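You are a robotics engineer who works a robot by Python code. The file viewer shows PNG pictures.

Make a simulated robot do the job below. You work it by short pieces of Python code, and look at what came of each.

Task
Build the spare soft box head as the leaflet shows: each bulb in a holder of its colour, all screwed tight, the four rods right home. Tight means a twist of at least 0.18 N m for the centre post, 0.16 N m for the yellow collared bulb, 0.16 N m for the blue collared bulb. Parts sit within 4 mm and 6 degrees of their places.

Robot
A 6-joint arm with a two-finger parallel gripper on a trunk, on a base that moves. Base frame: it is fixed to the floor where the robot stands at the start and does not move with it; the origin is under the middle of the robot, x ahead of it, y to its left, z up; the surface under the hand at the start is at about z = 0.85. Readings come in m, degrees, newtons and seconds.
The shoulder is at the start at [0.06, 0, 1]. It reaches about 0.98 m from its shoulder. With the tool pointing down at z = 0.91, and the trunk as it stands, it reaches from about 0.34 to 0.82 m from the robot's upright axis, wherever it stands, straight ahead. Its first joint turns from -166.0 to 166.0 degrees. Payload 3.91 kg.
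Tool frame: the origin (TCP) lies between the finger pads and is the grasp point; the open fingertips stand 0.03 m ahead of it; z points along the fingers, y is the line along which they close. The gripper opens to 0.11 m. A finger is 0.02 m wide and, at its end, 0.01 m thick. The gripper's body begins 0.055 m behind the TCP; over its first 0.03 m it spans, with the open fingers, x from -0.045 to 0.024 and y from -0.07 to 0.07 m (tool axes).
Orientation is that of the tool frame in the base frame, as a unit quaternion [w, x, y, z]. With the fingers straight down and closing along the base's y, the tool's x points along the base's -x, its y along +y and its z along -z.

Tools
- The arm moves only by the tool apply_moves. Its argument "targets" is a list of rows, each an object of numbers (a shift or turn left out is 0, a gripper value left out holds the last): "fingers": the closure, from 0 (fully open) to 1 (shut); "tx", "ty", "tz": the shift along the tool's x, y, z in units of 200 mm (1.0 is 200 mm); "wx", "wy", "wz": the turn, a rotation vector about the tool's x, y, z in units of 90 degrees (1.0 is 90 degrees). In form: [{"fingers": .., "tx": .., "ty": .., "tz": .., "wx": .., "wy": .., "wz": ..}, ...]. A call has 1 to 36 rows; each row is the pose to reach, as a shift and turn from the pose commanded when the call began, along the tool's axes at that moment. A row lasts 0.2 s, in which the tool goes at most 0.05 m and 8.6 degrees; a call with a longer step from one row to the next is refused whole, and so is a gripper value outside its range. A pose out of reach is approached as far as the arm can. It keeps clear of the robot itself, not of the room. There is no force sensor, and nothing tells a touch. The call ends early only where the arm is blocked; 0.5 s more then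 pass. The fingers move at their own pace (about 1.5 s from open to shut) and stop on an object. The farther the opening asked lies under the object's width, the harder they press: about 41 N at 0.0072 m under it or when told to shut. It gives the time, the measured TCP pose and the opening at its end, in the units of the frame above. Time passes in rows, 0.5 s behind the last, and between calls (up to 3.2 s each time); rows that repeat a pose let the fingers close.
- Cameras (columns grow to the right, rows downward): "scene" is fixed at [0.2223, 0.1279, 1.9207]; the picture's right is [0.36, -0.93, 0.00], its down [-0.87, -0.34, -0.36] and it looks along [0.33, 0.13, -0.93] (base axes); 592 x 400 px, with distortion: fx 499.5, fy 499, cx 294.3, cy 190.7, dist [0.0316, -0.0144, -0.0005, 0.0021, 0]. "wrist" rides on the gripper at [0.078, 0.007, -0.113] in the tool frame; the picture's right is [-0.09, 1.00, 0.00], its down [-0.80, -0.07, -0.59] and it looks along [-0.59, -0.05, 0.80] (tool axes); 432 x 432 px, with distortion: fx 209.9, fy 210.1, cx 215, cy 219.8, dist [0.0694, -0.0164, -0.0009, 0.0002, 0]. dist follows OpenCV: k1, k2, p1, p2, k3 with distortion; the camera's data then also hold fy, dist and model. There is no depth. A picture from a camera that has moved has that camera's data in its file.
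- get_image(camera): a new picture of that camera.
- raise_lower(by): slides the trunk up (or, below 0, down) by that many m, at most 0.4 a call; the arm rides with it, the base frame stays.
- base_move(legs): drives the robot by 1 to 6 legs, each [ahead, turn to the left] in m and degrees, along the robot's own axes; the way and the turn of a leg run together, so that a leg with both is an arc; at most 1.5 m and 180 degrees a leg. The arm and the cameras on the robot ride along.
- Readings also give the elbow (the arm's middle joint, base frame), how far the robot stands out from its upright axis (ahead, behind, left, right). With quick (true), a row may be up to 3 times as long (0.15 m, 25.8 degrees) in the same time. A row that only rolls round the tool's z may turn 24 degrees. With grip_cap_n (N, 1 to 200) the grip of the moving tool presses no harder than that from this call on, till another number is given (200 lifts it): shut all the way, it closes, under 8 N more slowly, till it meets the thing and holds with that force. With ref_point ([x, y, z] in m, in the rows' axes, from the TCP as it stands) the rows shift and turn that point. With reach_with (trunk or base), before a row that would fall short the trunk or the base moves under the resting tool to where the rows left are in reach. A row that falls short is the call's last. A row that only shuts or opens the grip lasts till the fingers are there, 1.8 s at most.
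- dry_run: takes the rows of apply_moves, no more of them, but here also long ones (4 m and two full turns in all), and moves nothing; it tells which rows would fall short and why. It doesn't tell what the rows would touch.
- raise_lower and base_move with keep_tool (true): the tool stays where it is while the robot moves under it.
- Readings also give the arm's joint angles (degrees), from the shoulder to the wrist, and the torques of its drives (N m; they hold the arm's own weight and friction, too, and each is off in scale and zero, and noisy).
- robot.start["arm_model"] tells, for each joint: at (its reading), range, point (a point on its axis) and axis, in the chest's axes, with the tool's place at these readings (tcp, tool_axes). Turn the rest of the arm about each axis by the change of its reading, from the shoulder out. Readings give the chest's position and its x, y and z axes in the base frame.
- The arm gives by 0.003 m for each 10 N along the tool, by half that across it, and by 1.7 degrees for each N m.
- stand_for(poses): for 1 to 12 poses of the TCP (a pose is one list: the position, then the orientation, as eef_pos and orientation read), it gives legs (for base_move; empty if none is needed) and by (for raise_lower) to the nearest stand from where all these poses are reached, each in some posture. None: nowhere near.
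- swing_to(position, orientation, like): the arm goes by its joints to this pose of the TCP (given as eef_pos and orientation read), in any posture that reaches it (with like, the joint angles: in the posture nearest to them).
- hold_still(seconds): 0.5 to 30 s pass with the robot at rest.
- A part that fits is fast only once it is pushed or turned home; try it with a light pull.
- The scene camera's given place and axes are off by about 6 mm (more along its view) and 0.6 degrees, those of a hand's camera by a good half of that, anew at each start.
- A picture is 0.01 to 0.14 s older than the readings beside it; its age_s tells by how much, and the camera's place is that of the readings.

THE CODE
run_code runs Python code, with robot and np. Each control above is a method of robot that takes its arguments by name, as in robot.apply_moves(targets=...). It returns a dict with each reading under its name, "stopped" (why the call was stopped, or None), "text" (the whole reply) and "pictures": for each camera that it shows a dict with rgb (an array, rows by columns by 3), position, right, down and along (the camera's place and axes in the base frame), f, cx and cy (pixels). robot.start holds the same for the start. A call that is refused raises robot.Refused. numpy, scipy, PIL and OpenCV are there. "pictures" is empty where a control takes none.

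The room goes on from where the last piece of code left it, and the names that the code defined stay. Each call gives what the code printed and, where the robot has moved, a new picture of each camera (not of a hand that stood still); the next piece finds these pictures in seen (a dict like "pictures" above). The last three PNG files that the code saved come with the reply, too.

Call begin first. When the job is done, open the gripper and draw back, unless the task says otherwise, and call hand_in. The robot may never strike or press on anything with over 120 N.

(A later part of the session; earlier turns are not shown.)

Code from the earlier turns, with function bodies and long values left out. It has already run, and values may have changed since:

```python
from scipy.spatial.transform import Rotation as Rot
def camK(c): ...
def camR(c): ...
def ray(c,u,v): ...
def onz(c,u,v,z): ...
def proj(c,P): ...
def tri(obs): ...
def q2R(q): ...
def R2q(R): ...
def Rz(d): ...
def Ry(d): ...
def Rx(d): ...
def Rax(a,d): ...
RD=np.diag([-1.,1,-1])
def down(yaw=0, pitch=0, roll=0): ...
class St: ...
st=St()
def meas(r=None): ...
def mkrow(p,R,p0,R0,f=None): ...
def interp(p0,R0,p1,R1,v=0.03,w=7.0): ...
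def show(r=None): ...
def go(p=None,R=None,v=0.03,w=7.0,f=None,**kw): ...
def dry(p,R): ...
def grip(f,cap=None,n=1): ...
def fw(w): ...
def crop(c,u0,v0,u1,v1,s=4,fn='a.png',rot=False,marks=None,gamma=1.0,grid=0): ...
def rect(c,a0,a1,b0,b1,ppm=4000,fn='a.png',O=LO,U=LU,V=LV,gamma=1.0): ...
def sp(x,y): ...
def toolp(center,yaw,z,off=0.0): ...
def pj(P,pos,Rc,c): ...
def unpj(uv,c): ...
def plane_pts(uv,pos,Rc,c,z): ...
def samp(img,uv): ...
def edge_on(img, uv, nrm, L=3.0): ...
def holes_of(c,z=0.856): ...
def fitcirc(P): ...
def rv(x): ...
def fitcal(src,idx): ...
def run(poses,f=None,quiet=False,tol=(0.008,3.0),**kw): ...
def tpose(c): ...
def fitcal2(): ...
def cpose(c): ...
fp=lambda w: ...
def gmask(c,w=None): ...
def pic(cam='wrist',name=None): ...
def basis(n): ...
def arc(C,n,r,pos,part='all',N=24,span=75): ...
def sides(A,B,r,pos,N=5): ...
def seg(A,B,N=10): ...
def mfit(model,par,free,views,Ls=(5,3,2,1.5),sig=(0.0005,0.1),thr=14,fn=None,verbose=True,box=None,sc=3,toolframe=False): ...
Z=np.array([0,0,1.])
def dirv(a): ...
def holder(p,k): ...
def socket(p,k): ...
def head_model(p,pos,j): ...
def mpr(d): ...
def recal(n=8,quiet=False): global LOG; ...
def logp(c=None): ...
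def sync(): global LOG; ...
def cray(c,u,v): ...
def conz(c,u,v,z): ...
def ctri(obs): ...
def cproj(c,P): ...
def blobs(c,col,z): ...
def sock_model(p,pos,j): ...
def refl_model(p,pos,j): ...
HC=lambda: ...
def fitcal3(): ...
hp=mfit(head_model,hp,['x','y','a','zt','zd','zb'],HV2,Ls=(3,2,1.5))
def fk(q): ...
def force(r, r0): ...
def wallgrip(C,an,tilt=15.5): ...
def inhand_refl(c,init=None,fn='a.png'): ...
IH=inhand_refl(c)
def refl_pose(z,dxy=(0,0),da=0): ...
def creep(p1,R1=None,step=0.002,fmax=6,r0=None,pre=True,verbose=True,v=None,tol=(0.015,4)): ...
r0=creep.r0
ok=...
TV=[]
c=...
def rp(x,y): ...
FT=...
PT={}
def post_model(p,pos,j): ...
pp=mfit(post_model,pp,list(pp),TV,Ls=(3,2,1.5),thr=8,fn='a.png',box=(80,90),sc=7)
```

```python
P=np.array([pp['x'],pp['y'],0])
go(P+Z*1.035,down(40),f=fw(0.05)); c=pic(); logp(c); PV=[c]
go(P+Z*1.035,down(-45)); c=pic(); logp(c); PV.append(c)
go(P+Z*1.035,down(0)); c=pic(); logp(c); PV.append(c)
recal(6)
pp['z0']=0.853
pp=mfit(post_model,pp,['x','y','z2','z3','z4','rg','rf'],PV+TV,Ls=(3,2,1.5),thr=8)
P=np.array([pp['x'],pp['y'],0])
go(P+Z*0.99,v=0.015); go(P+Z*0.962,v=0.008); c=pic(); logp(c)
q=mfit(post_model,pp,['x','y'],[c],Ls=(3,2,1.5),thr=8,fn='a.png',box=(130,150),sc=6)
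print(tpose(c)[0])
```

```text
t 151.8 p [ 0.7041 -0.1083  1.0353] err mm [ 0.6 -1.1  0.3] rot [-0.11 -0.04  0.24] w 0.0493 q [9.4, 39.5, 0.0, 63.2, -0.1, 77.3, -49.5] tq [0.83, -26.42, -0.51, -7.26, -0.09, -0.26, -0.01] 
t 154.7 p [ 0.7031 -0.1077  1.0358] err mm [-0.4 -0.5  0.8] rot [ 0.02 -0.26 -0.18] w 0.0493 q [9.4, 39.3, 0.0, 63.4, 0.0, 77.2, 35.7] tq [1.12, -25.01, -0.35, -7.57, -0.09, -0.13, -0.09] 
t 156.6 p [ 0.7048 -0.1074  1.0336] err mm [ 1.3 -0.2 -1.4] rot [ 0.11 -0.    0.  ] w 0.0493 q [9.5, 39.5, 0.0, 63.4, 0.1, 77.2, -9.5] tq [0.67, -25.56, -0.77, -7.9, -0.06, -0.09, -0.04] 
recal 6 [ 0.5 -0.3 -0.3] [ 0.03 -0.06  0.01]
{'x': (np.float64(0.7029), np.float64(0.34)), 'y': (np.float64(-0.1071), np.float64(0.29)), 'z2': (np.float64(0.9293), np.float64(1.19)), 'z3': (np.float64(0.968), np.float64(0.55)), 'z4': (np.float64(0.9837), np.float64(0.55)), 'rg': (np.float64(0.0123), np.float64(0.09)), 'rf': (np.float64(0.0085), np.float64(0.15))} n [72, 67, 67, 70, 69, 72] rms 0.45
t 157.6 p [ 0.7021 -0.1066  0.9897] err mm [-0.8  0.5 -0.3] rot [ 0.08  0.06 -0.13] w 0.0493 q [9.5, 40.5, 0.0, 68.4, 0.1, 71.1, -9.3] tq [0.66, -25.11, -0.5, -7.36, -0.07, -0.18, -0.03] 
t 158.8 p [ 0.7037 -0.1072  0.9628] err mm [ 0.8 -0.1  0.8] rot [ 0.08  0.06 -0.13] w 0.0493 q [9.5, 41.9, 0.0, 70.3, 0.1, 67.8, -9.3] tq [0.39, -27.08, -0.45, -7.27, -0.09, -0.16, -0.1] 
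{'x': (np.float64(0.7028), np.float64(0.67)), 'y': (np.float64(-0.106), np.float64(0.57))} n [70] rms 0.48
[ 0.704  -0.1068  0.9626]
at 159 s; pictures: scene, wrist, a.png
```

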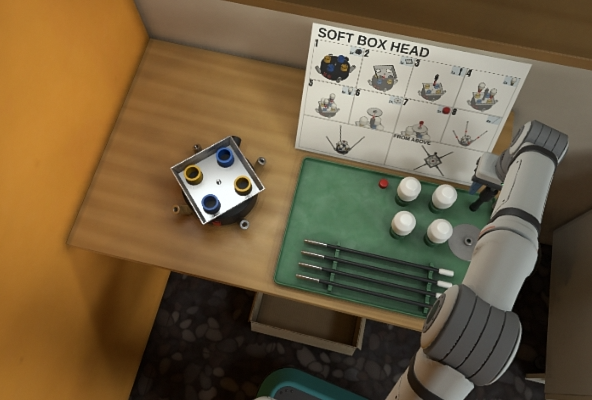

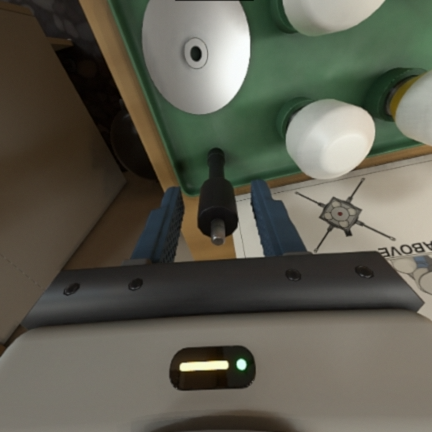

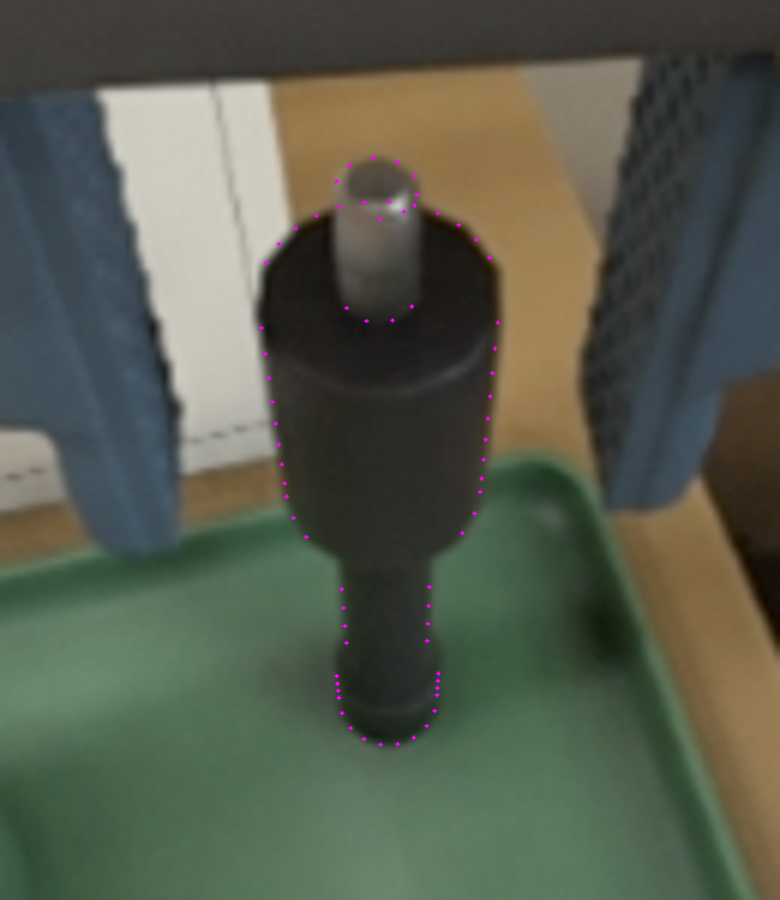

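```python
def inhand(model,par,c,t,Rr,free=('x','y','z','ax','ay'),fn=None,Ls=(3,2,1.5),box=(130,150),sc=5,thr=8,verbose=True):
    # model(par,pos,j) is in part frame (x=y=0); t,Rr: part frame in the tool frame
    def m(p,pos,j):
        Rm=rv(np.radians([p['ax'],p['ay'],0]))@Rr; tm=t+np.array([p['x'],p['y'],p['z']])
        return [(a@Rm.T+tm,b@Rm.T) for a,b in model(par,Rr.T@(pos-t),j)]
    p=mfit(m,dict(x=0,y=0,z=0,ax=0,ay=0),list(free),c if isinstance(c,list) else [c],Ls=Ls,sig=(1e-5,1e-3),toolframe=True,fn=fn,box=box,sc=sc,thr=thr,verbose=verbose)
    return t+np.array([p['x'],p['y'],p['z']]),rv(np.radians([p['ax'],p['ay'],0]))@Rr
pl=dict(pp,x=0,y=0); 
for k in ['z0','z2','z3','z4']: pl[k]=pp[k]-0.962
t,Rr=inhand(post_model,pl,c,np.zeros(3),RD.T,free=('x','y','z'))
go(st.p+st.R@np.array([t[0],t[1],0]),v=0.002)
grip(1.0,cap=25,n=3)
go(st.p+Z*0.03,v=0.006)
c=pic(); PH=inhand(post_model,pl,c,np.zeros(3),RD.T,fn='a.png'); print('foot in tool',PH[0]+PH[1]@np.array([0,0,pl['z0']]))
```

```text
{'x': (np.float64(0.0016), np.float64(0.45)), 'y': (np.float64(0.0007), np.float64(0.11)), 'z': (np.float64(-0.0003), np.float64(0.59))} n [71] rms 0.49
t 159.3 p [ 0.7016 -0.1062  0.9622] err mm [0.2 0.2 0.2] rot [ 0.08  0.06 -0.13] w 0.0493 q [9.4, 41.5, 0.0, 71.1, 0.1, 67.4, -9.2] tq [0.2, -25.87, -0.42, -7.38, -0.11, -0.21, -0.07] 
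t 161.0 p [ 0.7023 -0.1069  0.9627] err mm [ 0.9 -0.5  0.7] rot [-0.03  0.18 -0.13] w 0.025 q [9.4, 41.6, 0.0, 70.8, 0.0, 67.6, -9.2] tq [0.07, -26.14, -0.97, -7.15, 0.03, -0.13, -0.07] 
t 162.4 p [ 0.7014 -0.1054  0.9927] err mm [0.  1.  0.7] rot [ 0.08  0.06 -0.13] w 0.025 q [9.4, 40.2, 0.0, 68.4, 0.1, 71.4, -9.2] tq [0.59, -25.66, -0.4, -7.73, -0.06, -0.08, -0.04] 
{'x': (np.float64(-0.0013), np.float64(0.98)), 'y': (np.float64(0.0003), np.float64(0.17)), 'z': (np.float64(-0.0002), np.float64(1.16)), 'ax': (np.float64(0.27), np.float64(0.14)), 'ay': (np.float64(0.05), np.float64(0.4))} n [55] rms 0.38
foot in tool [-0.0012 -0.0002  0.1088]
at 162 s; pictures: scene, wrist, a.png
```

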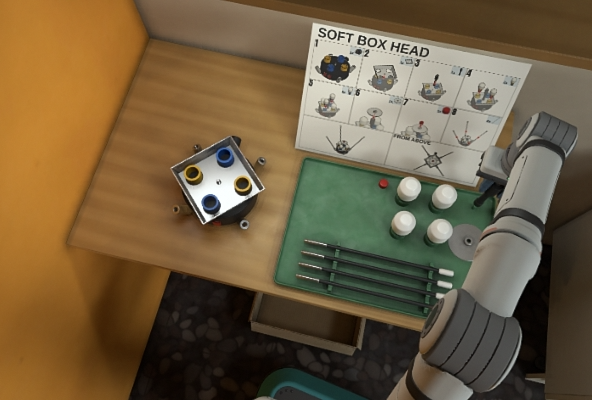

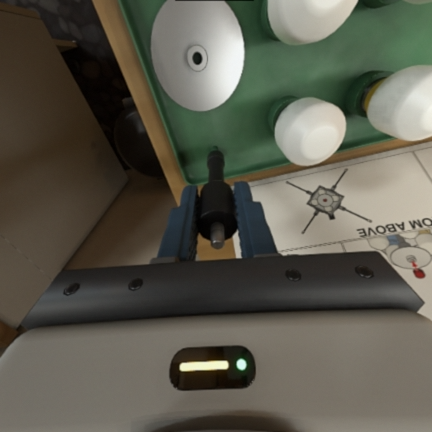

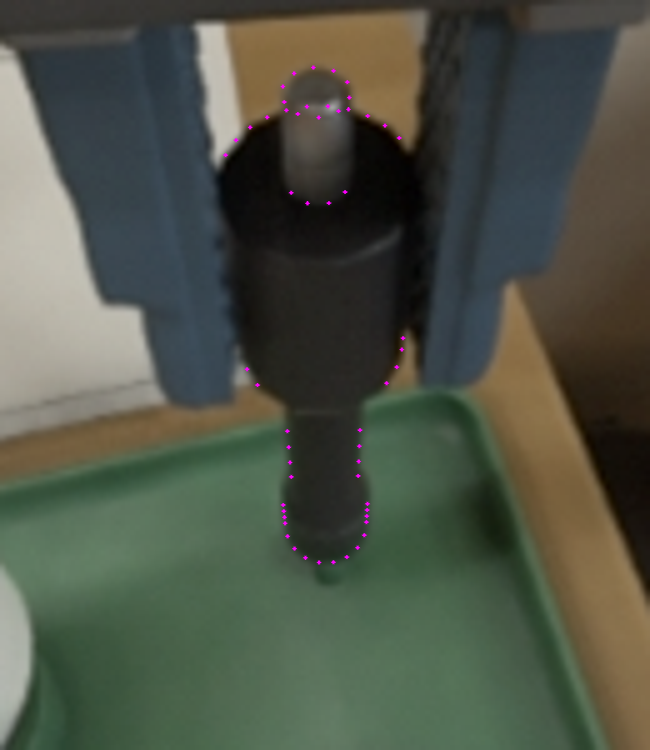

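```python
def head2_model(p,pos,j):
    cs=[]; C=np.array([p['x'],p['y'],0])
    for k in range(4):
        if k in p.get('skip',()): continue
        H=holder(p,k)
        cs+=[arc(H,Z,p['ro'],pos,'far'),arc(H,Z,p['ri'],pos,'all'),sides(H-Z*.02,H-Z*.003,p['ro'],pos,4)]
    return cs
def roll_to(yaw_from,yaw_to,p=None,w=20,**kw):
    n=int(np.ceil(abs(yaw_to-yaw_from)/w)); p0=st.p.copy(); p=p0 if p is None else p; R0=st.R.copy()
    return run([(p0+(p-p0)*i/n,Rz((yaw_to-yaw_from)*i/n)@R0) for i in range(1,n+1)],**kw)
FOOT=PH[0]+PH[1]@np.array([0,0,pl['z0']])
go([st.p[0],st.p[1],1.09],v=0.02)
go(HC()+Z*1.09,down(40),v=0.03); logp()
go(HC()+Z*1.06,down(40)); c=pic(); logp(c); V=[c]
roll_to(40,125); c=pic(); logp(c); V.append(c)
roll_to(125,205); c=pic(); logp(c); V.append(c)
recal(4)
q=mfit(head2_model,hp,['x','y','a'],V,Ls=(3,2,1.5),fn='a.png',sc=3,box=(200,200))
PH2=inhand(post_model,pl,V,*PH,fn='b.png'); print('foot in tool',PH2[0]+PH2[1]@np.array([0,0,pl['z0']]))
```

```text
t 163.8 p [ 0.7025 -0.1037  1.0889] err mm [ 1.1  2.7 -1.1] rot [ 0.08  0.06 -0.13] w 0.025 q [9.3, 38.4, 0.0, 56.6, 0.1, 85.0, -9.1] tq [0.55, -25.15, -0.7, -7.45, -0.05, -0.14, -0.01] 
t 168.0 p [0.5297 0.4313 1.091 ] err mm [-1.6  1.3  1. ] rot [-0.33  0.24 -0.12] w 0.025 q [-42.6, 36.3, 0.0, 60.2, -0.1, 83.8, 2.7] tq [1.03, -24.56, -0.42, -7.65, 0.0, -0.24, -0.02] 
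t 168.6 p [0.5303 0.4312 1.0598] err mm [-1.   1.2 -0.2] rot [-0.19  0.18 -0.23] w 0.025 q [-42.6, 36.6, 0.0, 64.5, -0.1, 79.1, 2.7] tq [0.31, -25.05, -0.35, -7.49, -0.03, -0.22, -0.04] 
t 170.0 p [0.5311 0.4314 1.0589] err mm [-0.2  1.4 -1.1] rot [-0.26  0.   -0.28] w 0.025 q [-42.5, 36.6, 0.0, 64.4, -0.2, 79.1, -82.2] tq [0.4, -25.07, -0.72, -7.17, -0.08, -0.28, 0.01] 
t 171.3 p [0.5316 0.4306 1.0605] err mm [0.3 0.6 0.5] rot [-0.02  0.11  0.18] w 0.025 q [-42.4, 36.5, 0.0, 64.5, 0.0, 79.2, -162.7] tq [0.78, -25.5, -0.61, -7.6, 0.0, -0.31, -0.04] 
recal 4 [-0.7  1.2 -0. ] [-0.21  0.15 -0.09]
{'x': (np.float64(0.5314), np.float64(0.38)), 'y': (np.float64(0.4296), np.float64(0.38)), 'a': (np.float64(8.96), np.float64(0.09))} n [123, 131, 136] rms 0.37
{'x': (np.float64(0.0002), np.float64(0.63)), 'y': (np.float64(0.0001), np.float64(0.1)), 'z': (np.float64(-0.0003), np.float64(0.73)), 'ax': (np.float64(-0.03), np.float64(0.08)), 'ay': (np.float64(-0.11), np.float64(0.25))} n [55, 54, 52] rms 0.43
foot in tool [-0.0011 -0.0001  0.1085]
at 171 s; pictures: scene, wrist, a.png, b.png
```

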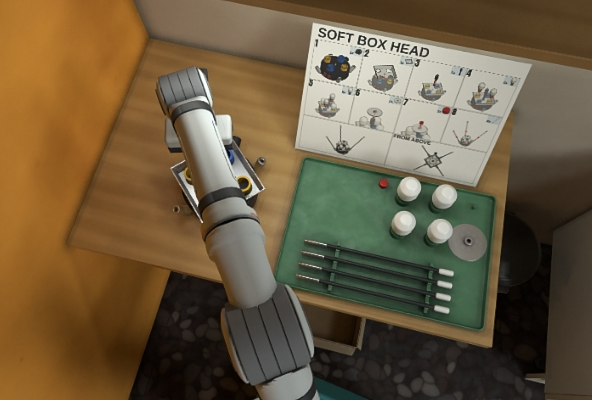

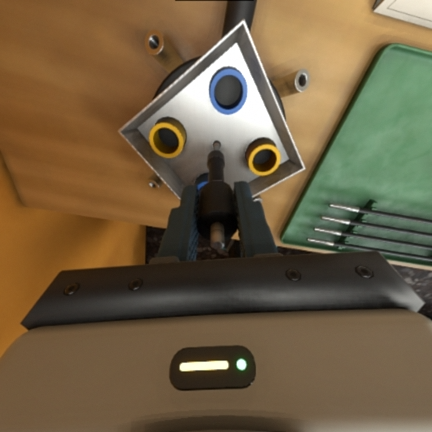

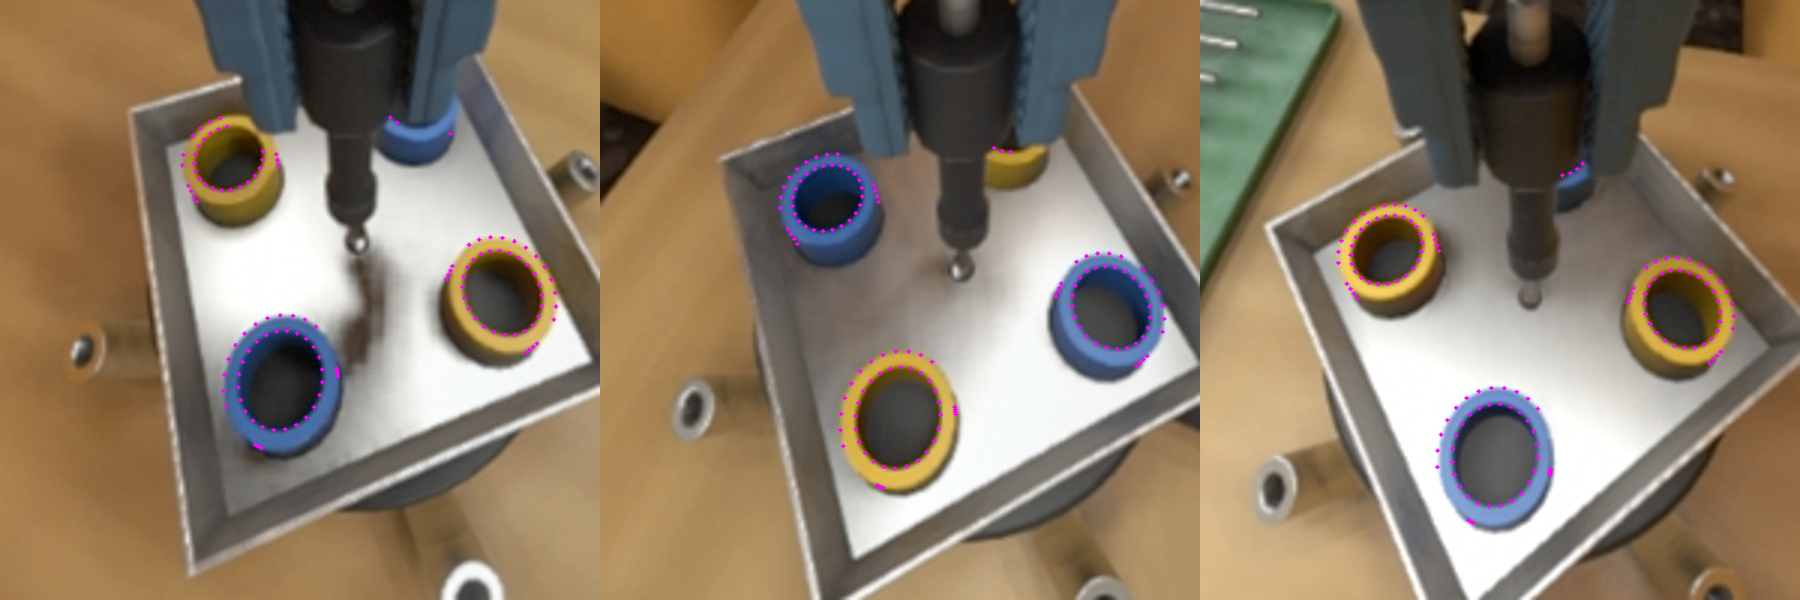

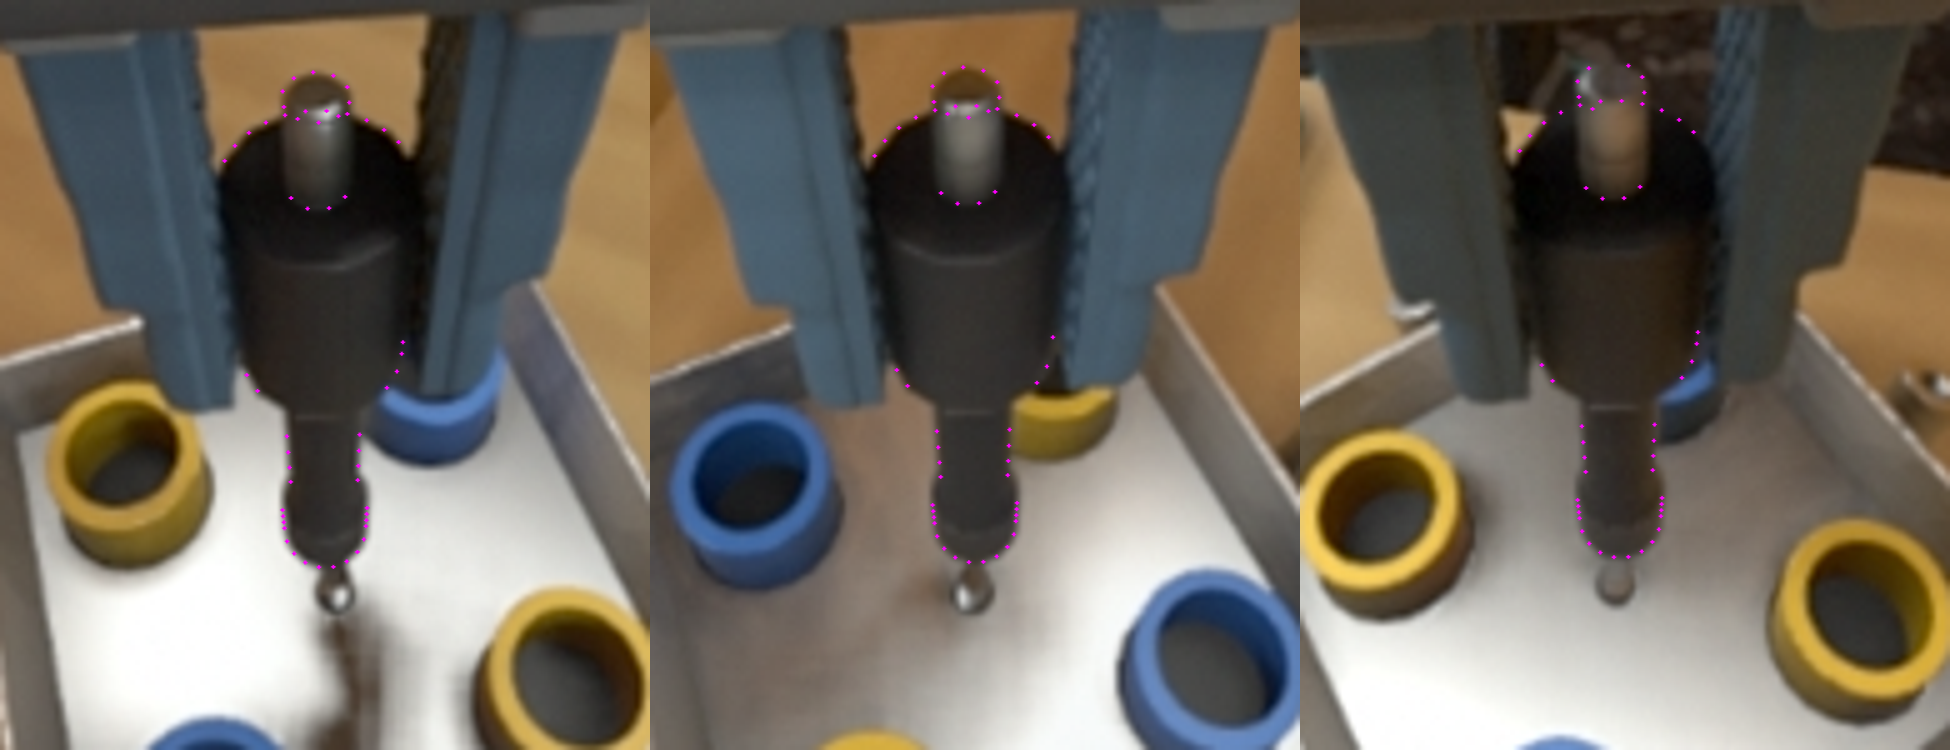

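```python
hp.update(x=0.5313,y=0.4298)
def over(xy,off,R,z): 
    p=np.array([xy[0],xy[1],0])-R@off; p[2]=z; return p
R=down(205)
go(over(HC(),FOOT,R,1.040),R,v=0.007); c=pic(); logp(c)
crop(c,170,110,260,200,8,'a.png',rot=True,marks=cproj(c,[HC()+Z*hp['zu'],HC()+Z*0.912]))
ok=creep(over(HC(),FOOT,R,1.020),step=0.00167,fmax=4); print(ok,'foot z',meas()[0][2]-FOOT[2])
c=pic(); crop(c,170,110,260,200,8,'b.png',rot=True,marks=cproj(c,[HC()+Z*hp['zu'],HC()+Z*0.912]))
```

```text
t 172.3 p [0.5324 0.4295 1.0402] err mm [-0.  -0.6  0.2] rot [ 0.19 -0.31 -0.04] w 0.025 q [-42.4, 36.8, 0.0, 67.1, -0.1, 75.8, -162.6] tq [0.99, -25.08, -0.8, -7.73, -0.1, -0.26, -0.02] 
cmd [0.5324 0.4301 1.0383] err [ 0.9 -0.7  0.6] F [-0. -0. -0.] Fax 0.0 w 0.025 t7 -0.01
cmd [0.5324 0.4301 1.0367] err [ 0.2 -0.7  0. ] F [-0.4 -0.   0.9] Fax 0.9 w 0.025 t7 -0.04
cmd [0.5324 0.4301 1.035 ] err [ 1.2 -0.2  0.9] F [-0.   0.2  0.5] Fax 0.5 w 0.025 t7 -0.04
cmd [0.5324 0.4301 1.0333] err [ 0.9 -0.2 -0. ] F [0.2 0.1 0.1] Fax 0.1 w 0.025 t7 -0.03
cmd [0.5324 0.4301 1.0317] err [ 1.4 -0.  -1.7] F [-0.1  0.1  0.6] Fax 0.6 w 0.025 t7 -0.03
cmd [0.5324 0.4301 1.03  ] err [ 1.3  0.9 -0.2] F [-0.3  0.2  0.8] Fax 0.8 w 0.025 t7 -0.04
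cmd [0.5324 0.4301 1.0283] err [-0.6 -0.2  1.5] F [-0.7 -0.1 -0.4] Fax -0.4 w 0.025 t7 -0.02
cmd [0.5324 0.4301 1.0267] err [ 0.6 -0.6 -0.5] F [-1.2  1.1 -0.1] Fax -0.1 w 0.025 t7 0.01
cmd [0.5324 0.4301 1.025 ] err [ 1.2  0.3 -0.8] F [-1.3  1.3 -0.4] Fax -0.4 w 0.025 t7 -0.03
cmd [0.5324 0.4301 1.0233] err [1.1 0.3 0.9] F [-1.9  2.7  3.4] Fax 3.4 w 0.025 t7 -0.05
cmd [0.5324 0.4301 1.0217] err [1.1 0.3 2.5] F [-1.6  2.6  7.1] Fax 7.1 w 0.025 t7 -0.07
False foot z 0.9153681552186395
at 180 s; pictures: scene, wrist, a.png, b.png
```

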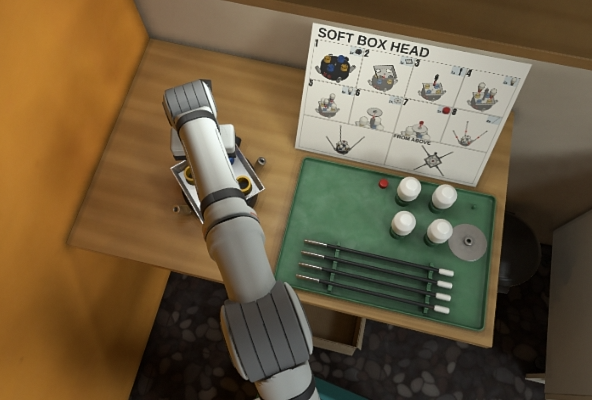

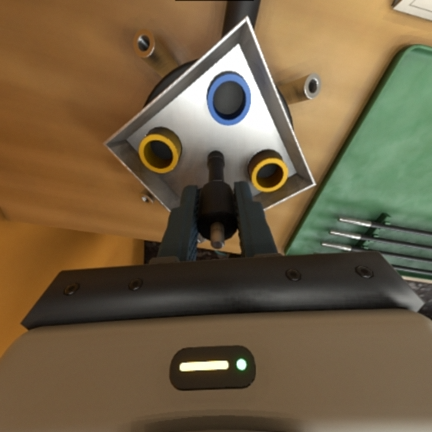

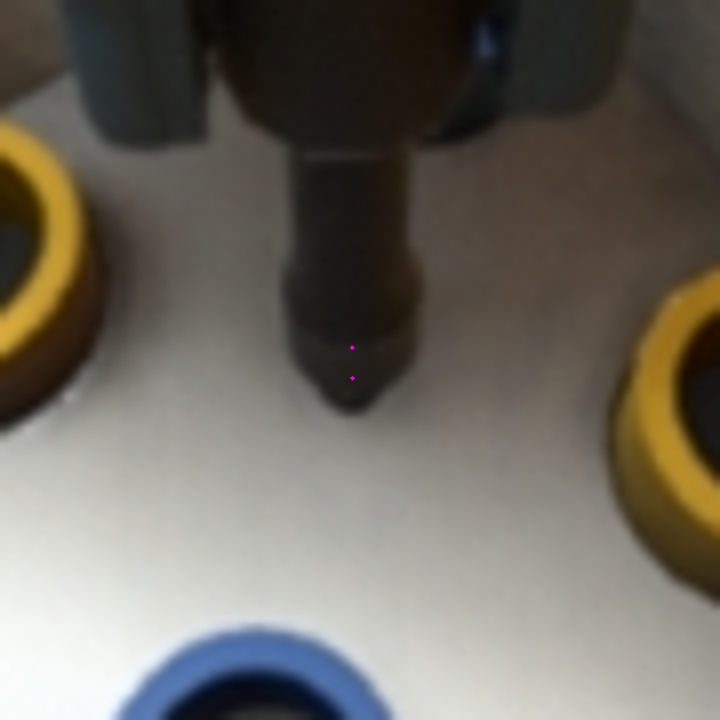

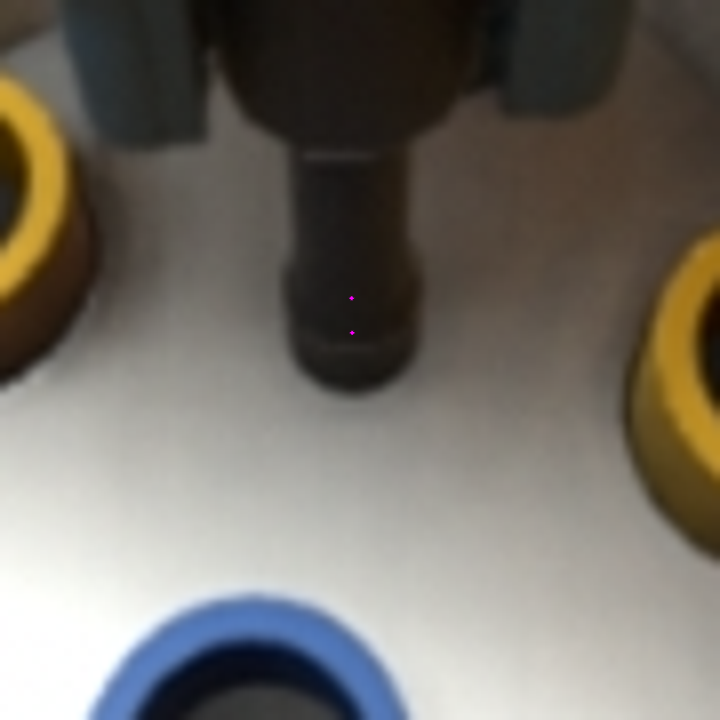

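```python
r0=creep.r0
def tq(n=3):
    t=[]
    for i in range(n):
        r=robot.apply_moves(targets=[dict(tx=0.0)]); st.last=r; t.append(r['joint torques'])
    r=dict(r); r['joint torques']=np.mean(t,0).tolist(); return r
class Sc: pass
sc=Sc()
def turn(total,step=20,dz=0.0,tmax=0.15,t0=-0.04,verbose=True,sub=2):
    # clockwise about sc.axis; sc.off = the part's axis in the tool frame
    n=int(round(abs(total)/step))
    for i in range(n):
        ps=[]
        for s in range(sub):
            sc.yaw-=total/n/sub; sc.z+=dz/n/sub; R=down(sc.yaw); ps.append((over(sc.axis,sc.off,R,sc.z),R))
        r=run(ps,quiet=True,tol=(0.012,4)); p,Rm=meas(); F=force(r,sc.r0); t=r['joint torques'][6]
        if verbose: print('yaw %.0f q7 %.1f z %.4f ez %.1f'%(sc.yaw,r['joint angles'][6],p[2],(p[2]-sc.z)*1000),'F',np.round(F,1),'t7',t,'w',r['grip_width'],'lag %.2f'%np.degrees(Rot.from_matrix(Rm@st.R.T).as_rotvec()[2]))
        if abs(t-t0)>tmax: return False
    return True
sc.axis=HC()+np.array([-0.0003,0.0004,0]); sc.off=FOOT; sc.yaw=205; sc.z=st.p[2]; sc.r0=r0
print(turn(160,step=20,dz=-0.0007))
c=pic()
```

```text
yaw 185 q7 -143.0 z 1.0241 ez 2.5 F [-0.8  0.5  6.8] t7 -0.03 w 0.025 lag 0.50
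yaw 165 q7 -122.8 z 1.0245 ez 3.0 F [-1.3  2.1  7.8] t7 -0.05 w 0.025 lag -0.06
yaw 145 q7 -102.9 z 1.0245 ez 3.1 F [-1.   0.3  8. ] t7 -0.08 w 0.025 lag 0.31
yaw 125 q7 -82.7 z 1.0246 ez 3.3 F [-1.3 -0.1  6.4] t7 -0.03 w 0.025 lag -0.03
yaw 105 q7 -62.9 z 1.0246 ez 3.4 F [-0.8  0.   6.1] t7 -0.04 w 0.025 lag 0.11
yaw 85 q7 -42.9 z 1.0242 ez 3.1 F [-0.8 -1.7  7.8] t7 -0.08 w 0.025 lag 0.38
yaw 65 q7 -22.7 z 1.0241 ez 3.0 F [ 0.1 -1.5  6.2] t7 0.0 w 0.025 lag -0.00
yaw 45 q7 -2.7 z 1.0245 ez 3.5 F [ 0.1 -1.3  6.4] t7 0.05 w 0.025 lag 0.18
True
at 186 s; pictures: scene, wrist
```

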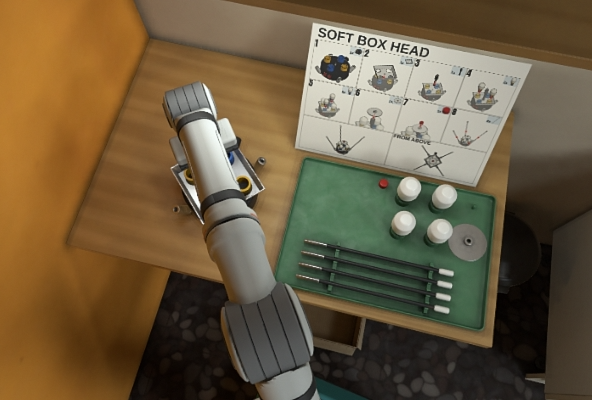

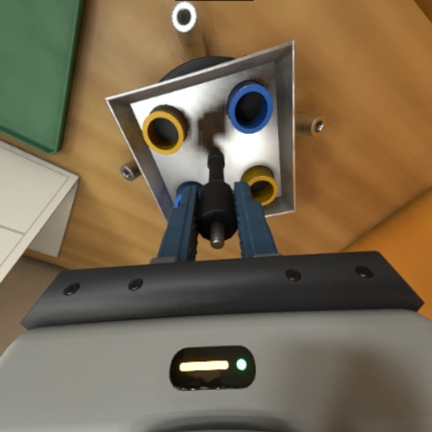

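```python
print(turn(165,step=15,dz=-0.0003))
c=pic()
```

```text
yaw 30 q7 12.2 z 1.0244 ez 3.5 F [-0.6  1.1  6. ] t7 -0.11 w 0.025 lag 0.13
yaw 15 q7 27.2 z 1.0244 ez 3.5 F [-2.6  0.5  5.6] t7 -0.06 w 0.025 lag 0.17
yaw 0 q7 42.4 z 1.0249 ez 4.0 F [-3.6 -0.1  6.3] t7 -0.06 w 0.025 lag 0.00
yaw -15 q7 57.2 z 1.0249 ez 4.0 F [-3.2 -0.4  5.3] t7 -0.07 w 0.025 lag 0.30
yaw -30 q7 72.5 z 1.0245 ez 3.7 F [-2.3  0.6  5.1] t7 -0.01 w 0.025 lag 0.09
yaw -45 q7 87.3 z 1.0244 ez 3.6 F [-3.  -0.1  5.5] t7 -0.02 w 0.025 lag 0.18
yaw -60 q7 102.5 z 1.0232 ez 2.4 F [-2.4  0.1  5.6] t7 -0.1 w 0.025 lag -0.00
yaw -75 q7 117.3 z 1.0238 ez 3.1 F [-1.7  0.5  4.9] t7 -0.11 w 0.025 lag 0.11
yaw -90 q7 132.3 z 1.0238 ez 3.1 F [-2.3  0.5  5.3] t7 -0.06 w 0.025 lag 0.24
yaw -105 q7 147.3 z 1.0236 ez 2.9 F [-3.5 -0.6  6.7] t7 -0.11 w 0.025 lag 0.14
yaw -120 q7 162.3 z 1.0236 ez 2.9 F [-1.1 -0.1  5.1] t7 -0.06 w 0.025 lag 0.10
True
at 193 s; pictures: scene, wrist
```

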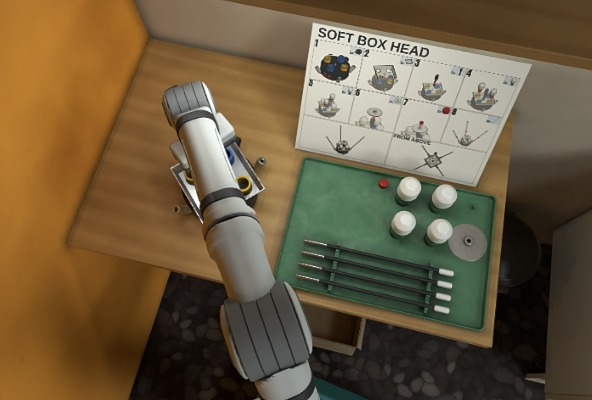

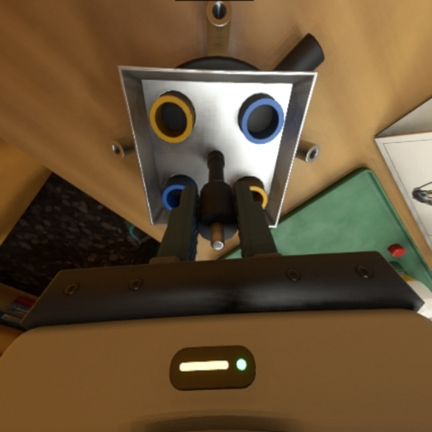

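```python
z0=sc.z
for z in [z0+0.002,z0+0.004,z0+0.006]:
    go([st.p[0],st.p[1],z],v=0.001,quiet=True); r=tq(2); print(z,meas()[0][2],force(r,sc.r0))
go([st.p[0],st.p[1],1.023],v=0.001)
```

```text
1.0226666666666704 1.0236 [-0.5639  0.6732  2.8165]
1.0246666666666704 1.0236 [-1.3011 -0.5072 -4.2506]
1.0266666666666704 1.0236 [-2.1761 -0.7441 -8.6716]
t 198.4 p [0.5322 0.4311 1.0236] err mm [ 0.5 -0.   0.6] rot [-0.06  0.1   0.1 ] w 0.025 q [-42.4, 37.5, 0.0, 68.5, 0.0, 74.1, 162.3] tq [2.58, -26.14, -0.73, -7.75, -0.42, -0.54, -0.06]
at 198 s; pictures: scene, wrist
```

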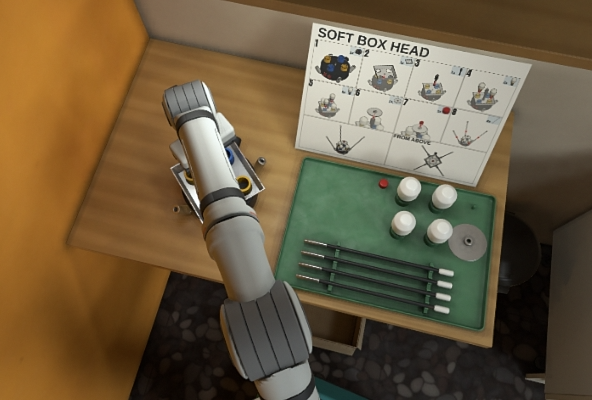

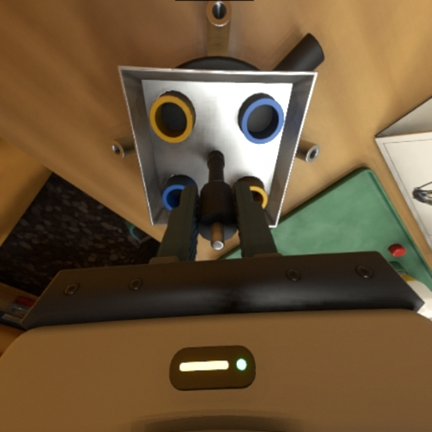

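```python
def rewind(w,yaw1,cap,z=None):
    grip(fw(w))
    sc.off=np.zeros(3); z=sc.z if z is None else z
    n=int(np.ceil(abs(yaw1-sc.yaw)/22)); ys=np.linspace(sc.yaw,yaw1,n+1)[1:]
    p1=np.array([sc.axis[0],sc.axis[1],z]); go(p1,quiet=True)
    run([(p1,down(y)) for y in ys],quiet=True); sc.yaw=yaw1; sc.z=z
    c=pic(); logp(c)
    sc.r0=tq(2); grip(1.0,cap=cap,n=2); print('F after grip',force(st.last,sc.r0)); return c
sc.axis=HC().copy()
c=rewind(0.042,205,25,z=1.023)
sc.z-=0.0008
print(turn(325,step=25,dz=-0.0012,tmax=0.13,t0=-0.05))
```

```text
t 199.2 p [0.5324 0.4305 1.0242] err mm [ 0.7 -0.6  1.2] rot [-0.06  0.1   0.1 ] w 0.0418 q [-42.4, 37.5, 0.0, 68.5, -0.1, 74.1, 162.3] tq [0.47, -25.6, -0.62, -7.44, -0.04, -0.25, -0.04] 
t 206.6 p [0.5332 0.4303 1.0225] err mm [ 1.9  0.5 -0.5] rot [ 0.14 -0.09  0.07] w 0.0251 q [-42.3, 37.3, 0.0, 68.9, 0.1, 73.7, -162.7] tq [0.59, -24.89, -0.63, -6.98, -0.15, -0.28, -0.02] 
F after grip [-0.3775  0.1277  1.0956]
yaw 180 q7 -137.7 z 1.0224 ez 0.3 F [-0.5  0.1  2.5] t7 0.01 w 0.0251 lag 0.11
yaw 155 q7 -112.8 z 1.0223 ez 0.3 F [-0.5 -0.1  2.5] t7 -0.12 w 0.0251 lag 0.04
yaw 130 q7 -87.7 z 1.0222 ez 0.3 F [-2.8 -1.1  3. ] t7 0.03 w 0.0251 lag -0.05
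yaw 105 q7 -62.9 z 1.0225 ez 0.7 F [-3.1 -1.   2.9] t7 -0.07 w 0.0251 lag 0.21
yaw 80 q7 -37.6 z 1.0224 ez 0.7 F [-0.5  0.4  3. ] t7 -0.02 w 0.0251 lag -0.07
yaw 55 q7 -12.6 z 1.0219 ez 0.3 F [0.  0.4 2.7] t7 -0.13 w 0.0251 lag -0.23
yaw 30 q7 12.5 z 1.0218 ez 0.2 F [-3.5  0.9  2.7] t7 0.03 w 0.0251 lag -0.20
yaw 5 q7 37.4 z 1.0217 ez 0.2 F [-2.4 -0.4  2.9] t7 0.0 w 0.0251 lag 0.04
yaw -20 q7 62.2 z 1.0216 ez 0.2 F [-3.5  1.6  2.8] t7 -0.06 w 0.0251 lag -0.04
yaw -45 q7 87.3 z 1.0233 ez 2.0 F [-3.2  1.2  3.6] t7 0.01 w 0.0251 lag -0.03
yaw -70 q7 112.3 z 1.0232 ez 2.0 F [-1.   2.4  3.1] t7 -0.02 w 0.0251 lag -0.05
yaw -95 q7 137.3 z 1.0231 ez 2.0 F [-0.9  2.4  4.8] t7 -0.09 w 0.0251 lag -0.11
yaw -120 q7 162.3 z 1.0227 ez 1.7 F [-1.   1.9  3.1] t7 -0.12 w 0.0251 lag 0.00
True
at 217 s; pictures: scene, wrist
```

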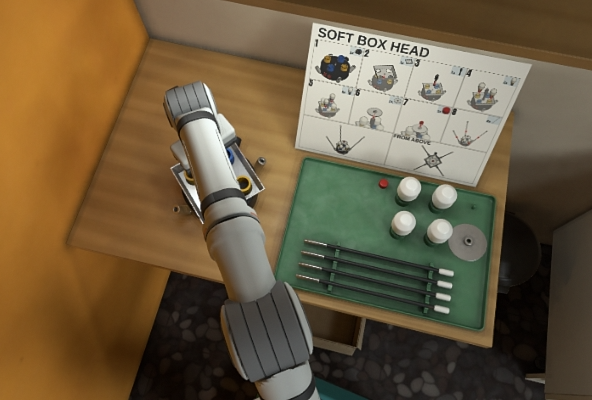

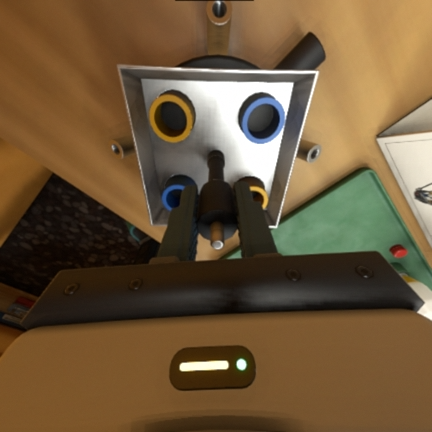

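```python
c=rewind(0.042,205,25,z=1.022)
print('t7 baseline',sc.r0['joint torques'][6])
sc.z-=0.0008
print(turn(325,step=13,dz=-0.0011,tmax=0.14,t0=-0.04,sub=1))
r=tq(5); print(r['joint torques'])
```

```text
t 217.2 p [0.5316 0.4293 1.0213] err mm [ 0.3 -0.5  0.3] rot [ 0.16 -0.04 -0.16] w 0.0419 q [-42.2, 37.3, 0.0, 69.2, 0.1, 73.4, 162.4] tq [0.78, -25.35, -0.95, -7.22, -0.07, -0.32, -0.06] 
t 223.9 p [0.5326 0.4299 1.0209] err mm [ 1.3  0.1 -1.1] rot [ 0.16 -0.2   0.18] w 0.025 q [-42.3, 37.2, 0.0, 69.1, 0.0, 73.5, -162.8] tq [0.29, -24.49, -0.32, -7.27, -0.17, -0.31, 0.02] 
F after grip [-0.476  -0.2622  0.7224]
t7 baseline -0.005
yaw 192 q7 -149.8 z 1.0208 ez -0.4 F [-1.3  1.9  2.8] t7 -0.09 w 0.025 lag 0.06
yaw 179 q7 -136.9 z 1.0208 ez -0.3 F [-0.7  1.8  3.2] t7 -0.13 w 0.025 lag 0.20
yaw 166 q7 -123.8 z 1.0207 ez -0.4 F [-1.   2.1  2.4] t7 0.05 w 0.025 lag -0.01
yaw 153 q7 -110.8 z 1.0207 ez -0.3 F [-1.   2.1  2.8] t7 0.06 w 0.025 lag 0.07
yaw 140 q7 -97.7 z 1.0206 ez -0.4 F [-0.5  0.1  2.4] t7 0.05 w 0.025 lag 0.12
yaw 127 q7 -84.7 z 1.0206 ez -0.3 F [-0.3 -0.   2.8] t7 0.0 w 0.025 lag 0.18
yaw 114 q7 -71.7 z 1.0222 ez 1.3 F [-0.7 -0.1  3.1] t7 -0.01 w 0.025 lag 0.08
yaw 101 q7 -58.7 z 1.0222 ez 1.4 F [-0.7 -0.3  0.7] t7 -0.07 w 0.025 lag -0.04
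yaw 88 q7 -45.7 z 1.0222 ez 1.4 F [-0.8 -1.   1.3] t7 -0.05 w 0.025 lag 0.06
yaw 75 q7 -32.7 z 1.0221 ez 1.3 F [-0.6 -0.1  0.9] t7 -0.06 w 0.025 lag 0.05
yaw 62 q7 -19.7 z 1.0221 ez 1.4 F [-0.5 -0.2  0.1] t7 -0.06 w 0.025 lag 0.01
yaw 49 q7 -6.7 z 1.0220 ez 1.3 F [-1.4 -0.3 -1. ] t7 -0.1 w 0.025 lag 0.03
yaw 36 q7 6.2 z 1.0220 ez 1.4 F [-1.   2.2  0. ] t7 -0.03 w 0.025 lag 0.22
yaw 23 q7 19.2 z 1.0219 ez 1.3 F [-1.2  2.3 -0. ] t7 0.03 w 0.025 lag 0.07
yaw 10 q7 32.3 z 1.0219 ez 1.4 F [-1.5  2.3  0.7] t7 0.01 w 0.025 lag -0.13
yaw -3 q7 45.1 z 1.0219 ez 1.4 F [-3.7  0.7  0. ] t7 -0.02 w 0.025 lag 0.14
yaw -16 q7 58.2 z 1.0218 ez 1.3 F [-3.9  0.7  0.3] t7 0.02 w 0.025 lag 0.02
yaw -29 q7 71.3 z 1.0218 ez 1.4 F [-1.6  1.7  0.3] t7 0.01 w 0.025 lag -0.07
yaw -42 q7 84.3 z 1.0213 ez 0.9 F [-1.4  2.   0.6] t7 -0.02 w 0.025 lag -0.09
yaw -55 q7 97.1 z 1.0213 ez 1.0 F [-1.2  1.8  0. ] t7 -0.05 w 0.025 lag 0.23
yaw -68 q7 110.3 z 1.0212 ez 0.9 F [-1.3  2.   1. ] t7 0.01 w 0.025 lag 0.02
yaw -81 q7 123.1 z 1.0212 ez 1.0 F [-1.3  1.9  0.3] t7 -0.03 w 0.025 lag 0.08
yaw -94 q7 136.2 z 1.0211 ez 0.9 F [-1.2  2.3  0.6] t7 -0.01 w 0.025 lag 0.03
yaw -107 q7 149.2 z 1.0211 ez 1.0 F [-1.5  2.   0.2] t7 -0.03 w 0.025 lag 0.17
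yaw -120 q7 162.2 z 1.0210 ez 0.9 F [-1.4  1.8  0.6] t7 -0.04 w 0.025 lag 0.00
True
[2.274, -24.7, -0.6900000000000001, -7.040000000000001, -0.516, -0.10800000000000001, -0.032]
at 240 s; pictures: scene, wrist
```

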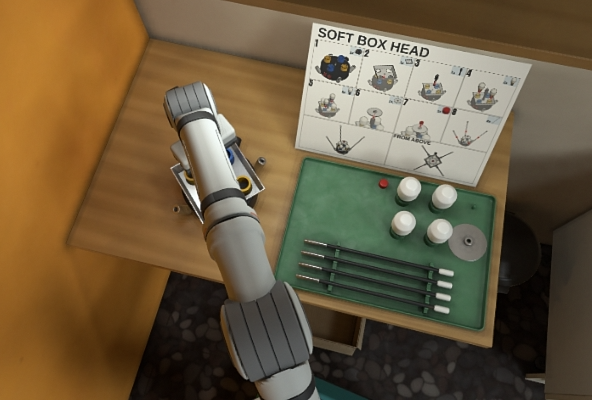

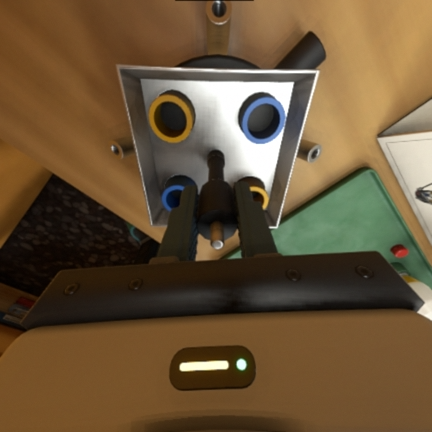

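```python
c=rewind(0.042,205,25,z=1.021)
print('t7 baseline',sc.r0['joint torques'][6])
sc.z-=0.0005
print(turn(325,step=13,dz=-0.0011,tmax=0.14,t0=-0.03,sub=1))
r=tq(5); print(r['joint torques'])
```

```text
t 241.2 p [0.5324 0.4289 1.0194] err mm [ 1.1 -0.9 -0.7] rot [-0.02  0.26 -0.1 ] w 0.0422 q [-42.2, 37.3, 0.0, 69.2, 0.1, 73.4, 162.3] tq [0.39, -25.75, -0.66, -7.6, -0.05, -0.19, -0.08] 
t 248.3 p [0.5332 0.4305 1.0219] err mm [1.9 0.7 0.9] rot [ 0.14 -0.09  0.07] w 0.025 q [-42.3, 37.3, 0.0, 69.1, 0.2, 73.5, -162.8] tq [0.63, -24.45, -0.68, -7.55, -0.11, -0.28, 0.02] 
F after grip [-0.5499 -0.1109  0.513 ]
t7 baseline -0.02
yaw 192 q7 -149.9 z 1.0218 ez 1.3 F [-1.1  2.6  0.7] t7 -0.01 w 0.025 lag 0.06
yaw 179 q7 -136.6 z 1.0218 ez 1.4 F [-0.7  0.1  0.5] t7 -0.04 w 0.025 lag -0.15
yaw 166 q7 -123.7 z 1.0217 ez 1.3 F [-0.4  0.1  1. ] t7 -0.07 w 0.025 lag -0.02
yaw 153 q7 -110.7 z 1.0217 ez 1.4 F [-0.5 -0.2  1.2] t7 0.04 w 0.025 lag 0.04
yaw 140 q7 -97.9 z 1.0216 ez 1.3 F [1.7 3.5 1. ] t7 -0.02 w 0.025 lag 0.12
yaw 127 q7 -84.7 z 1.0216 ez 1.4 F [-0.3 -0.   0.4] t7 -0.03 w 0.025 lag 0.02
yaw 114 q7 -71.7 z 1.0215 ez 1.3 F [-0.7 -0.1  1.1] t7 -0.01 w 0.025 lag 0.08
yaw 101 q7 -58.8 z 1.0215 ez 1.4 F [-1.1  2.6  0.1] t7 -0.1 w 0.025 lag 0.20
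yaw 88 q7 -45.8 z 1.0214 ez 1.3 F [-0.7  0.2  0.8] t7 -0.07 w 0.025 lag 0.22
yaw 75 q7 -32.8 z 1.0214 ez 1.3 F [-1.2  0.1 -2.1] t7 -0.08 w 0.025 lag 0.21
yaw 62 q7 -20.0 z 1.0214 ez 1.4 F [-3.8  1.3 -3.9] t7 -0.07 w 0.025 lag 0.36
yaw 49 q7 -6.7 z 1.0214 ez 1.4 F [-4.   0.6 -4.2] t7 0.04 w 0.025 lag 0.03
yaw 36 q7 6.0 z 1.0213 ez 1.4 F [-4.4  0.9 -2. ] t7 -0.04 w 0.025 lag 0.25
yaw 23 q7 18.9 z 1.0212 ez 1.3 F [-4.2  1.2 -1.6] t7 0.01 w 0.025 lag 0.43
yaw 10 q7 32.3 z 1.0212 ez 1.4 F [-4.   0.7 -2.3] t7 -0.01 w 0.025 lag 0.10
yaw -3 q7 45.2 z 1.0211 ez 1.3 F [-2.9  1.2 -3.2] t7 -0.1 w 0.025 lag 0.14
yaw -16 q7 58.0 z 1.0202 ez 0.4 F [-4.5  0.7 -3.7] t7 -0.02 w 0.025 lag 0.26
yaw -29 q7 71.2 z 1.0202 ez 0.5 F [-3.4  1.1 -2. ] t7 0.02 w 0.025 lag 0.15
yaw -42 q7 84.1 z 1.0201 ez 0.4 F [-1.9  2.  -1.4] t7 0.04 w 0.025 lag 0.27
yaw -55 q7 97.0 z 1.0201 ez 0.5 F [-1.9  2.2 -3.6] t7 -0.02 w 0.025 lag 0.33
yaw -68 q7 110.3 z 1.0200 ez 0.4 F [-1.9  2.1 -3.4] t7 -0.06 w 0.025 lag -0.08
yaw -81 q7 123.0 z 1.0200 ez 0.5 F [-1.4  2.2 -4. ] t7 -0.01 w 0.025 lag 0.41
yaw -94 q7 135.9 z 1.0199 ez 0.4 F [-1.8  2.1 -3.9] t7 0.05 w 0.025 lag 0.35
yaw -107 q7 149.2 z 1.0199 ez 0.5 F [-2.1  1.8 -4.2] t7 -0.04 w 0.025 lag 0.01
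yaw -120 q7 162.0 z 1.0198 ez 0.4 F [-2.   1.9 -4. ] t7 -0.06 w 0.025 lag 0.26
True
[2.31, -27.79200000000001, -0.6319999999999999, -8.85, -0.572, -0.28, -0.018000000000000002]
at 265 s; pictures: scene, wrist
```

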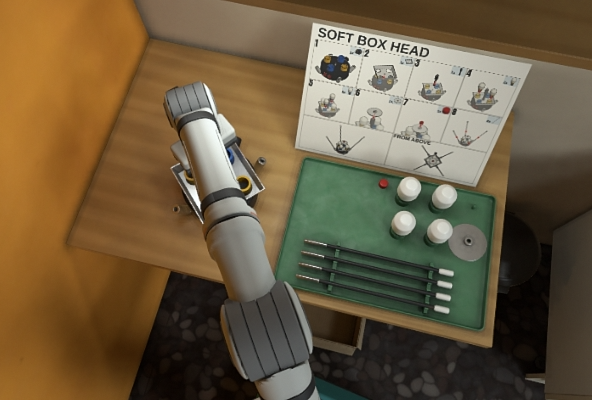

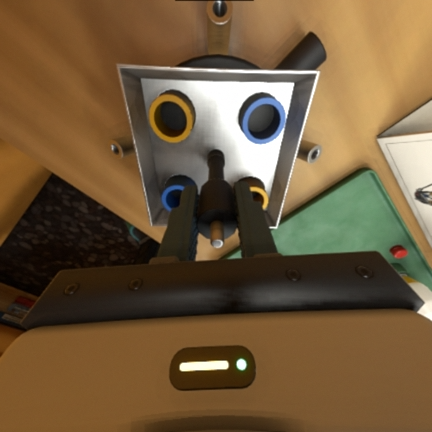

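```python
c=rewind(0.042,205,25,z=1.020)
t,_=inhand(post_model,pl,c,np.zeros(3),RD.T,free=('y','z'),fn='a.png',sc=6)
print(t,'foot z',tpose(c)[0][2]-t[2]+pl['z0'])
q=mfit(head2_model,hp,['x','y','a'],[c],Ls=(3,2,1.5))
```

```text
t 266.9 p [0.5336 0.4291 1.0209] err mm [ 2.3 -0.7  1.5] rot [0.04 0.16 0.26] w 0.0421 q [-42.2, 37.4, 0.0, 69.1, 0.1, 73.6, 162.0] tq [0.55, -25.04, -0.31, -7.16, -0.07, -0.24, -0.02] 
t 273.8 p [0.533  0.4299 1.0221] err mm [1.7 0.1 2.1] rot [ 0.22  0.05 -0.04] w 0.0248 q [-42.3, 37.2, 0.0, 69.2, 0.2, 73.6, -162.8] tq [2.22, -24.26, -0.63, -7.18, -0.5, -0.1, -0.04] 
F after grip [-1.5559  1.9397  1.0161]
{'y': (np.float64(-0.0003), np.float64(0.1)), 'z': (np.float64(0.0012), np.float64(0.23))} n [67] rms 0.42
[ 0.     -0.0003  0.0012] foot z 0.9119698478653382
{'x': (np.float64(0.5325), np.float64(0.61)), 'y': (np.float64(0.4306), np.float64(0.62)), 'a': (np.float64(8.8), np.float64(0.14))} n [134] rms 0.39
at 274 s; pictures: scene, wrist, a.png
```

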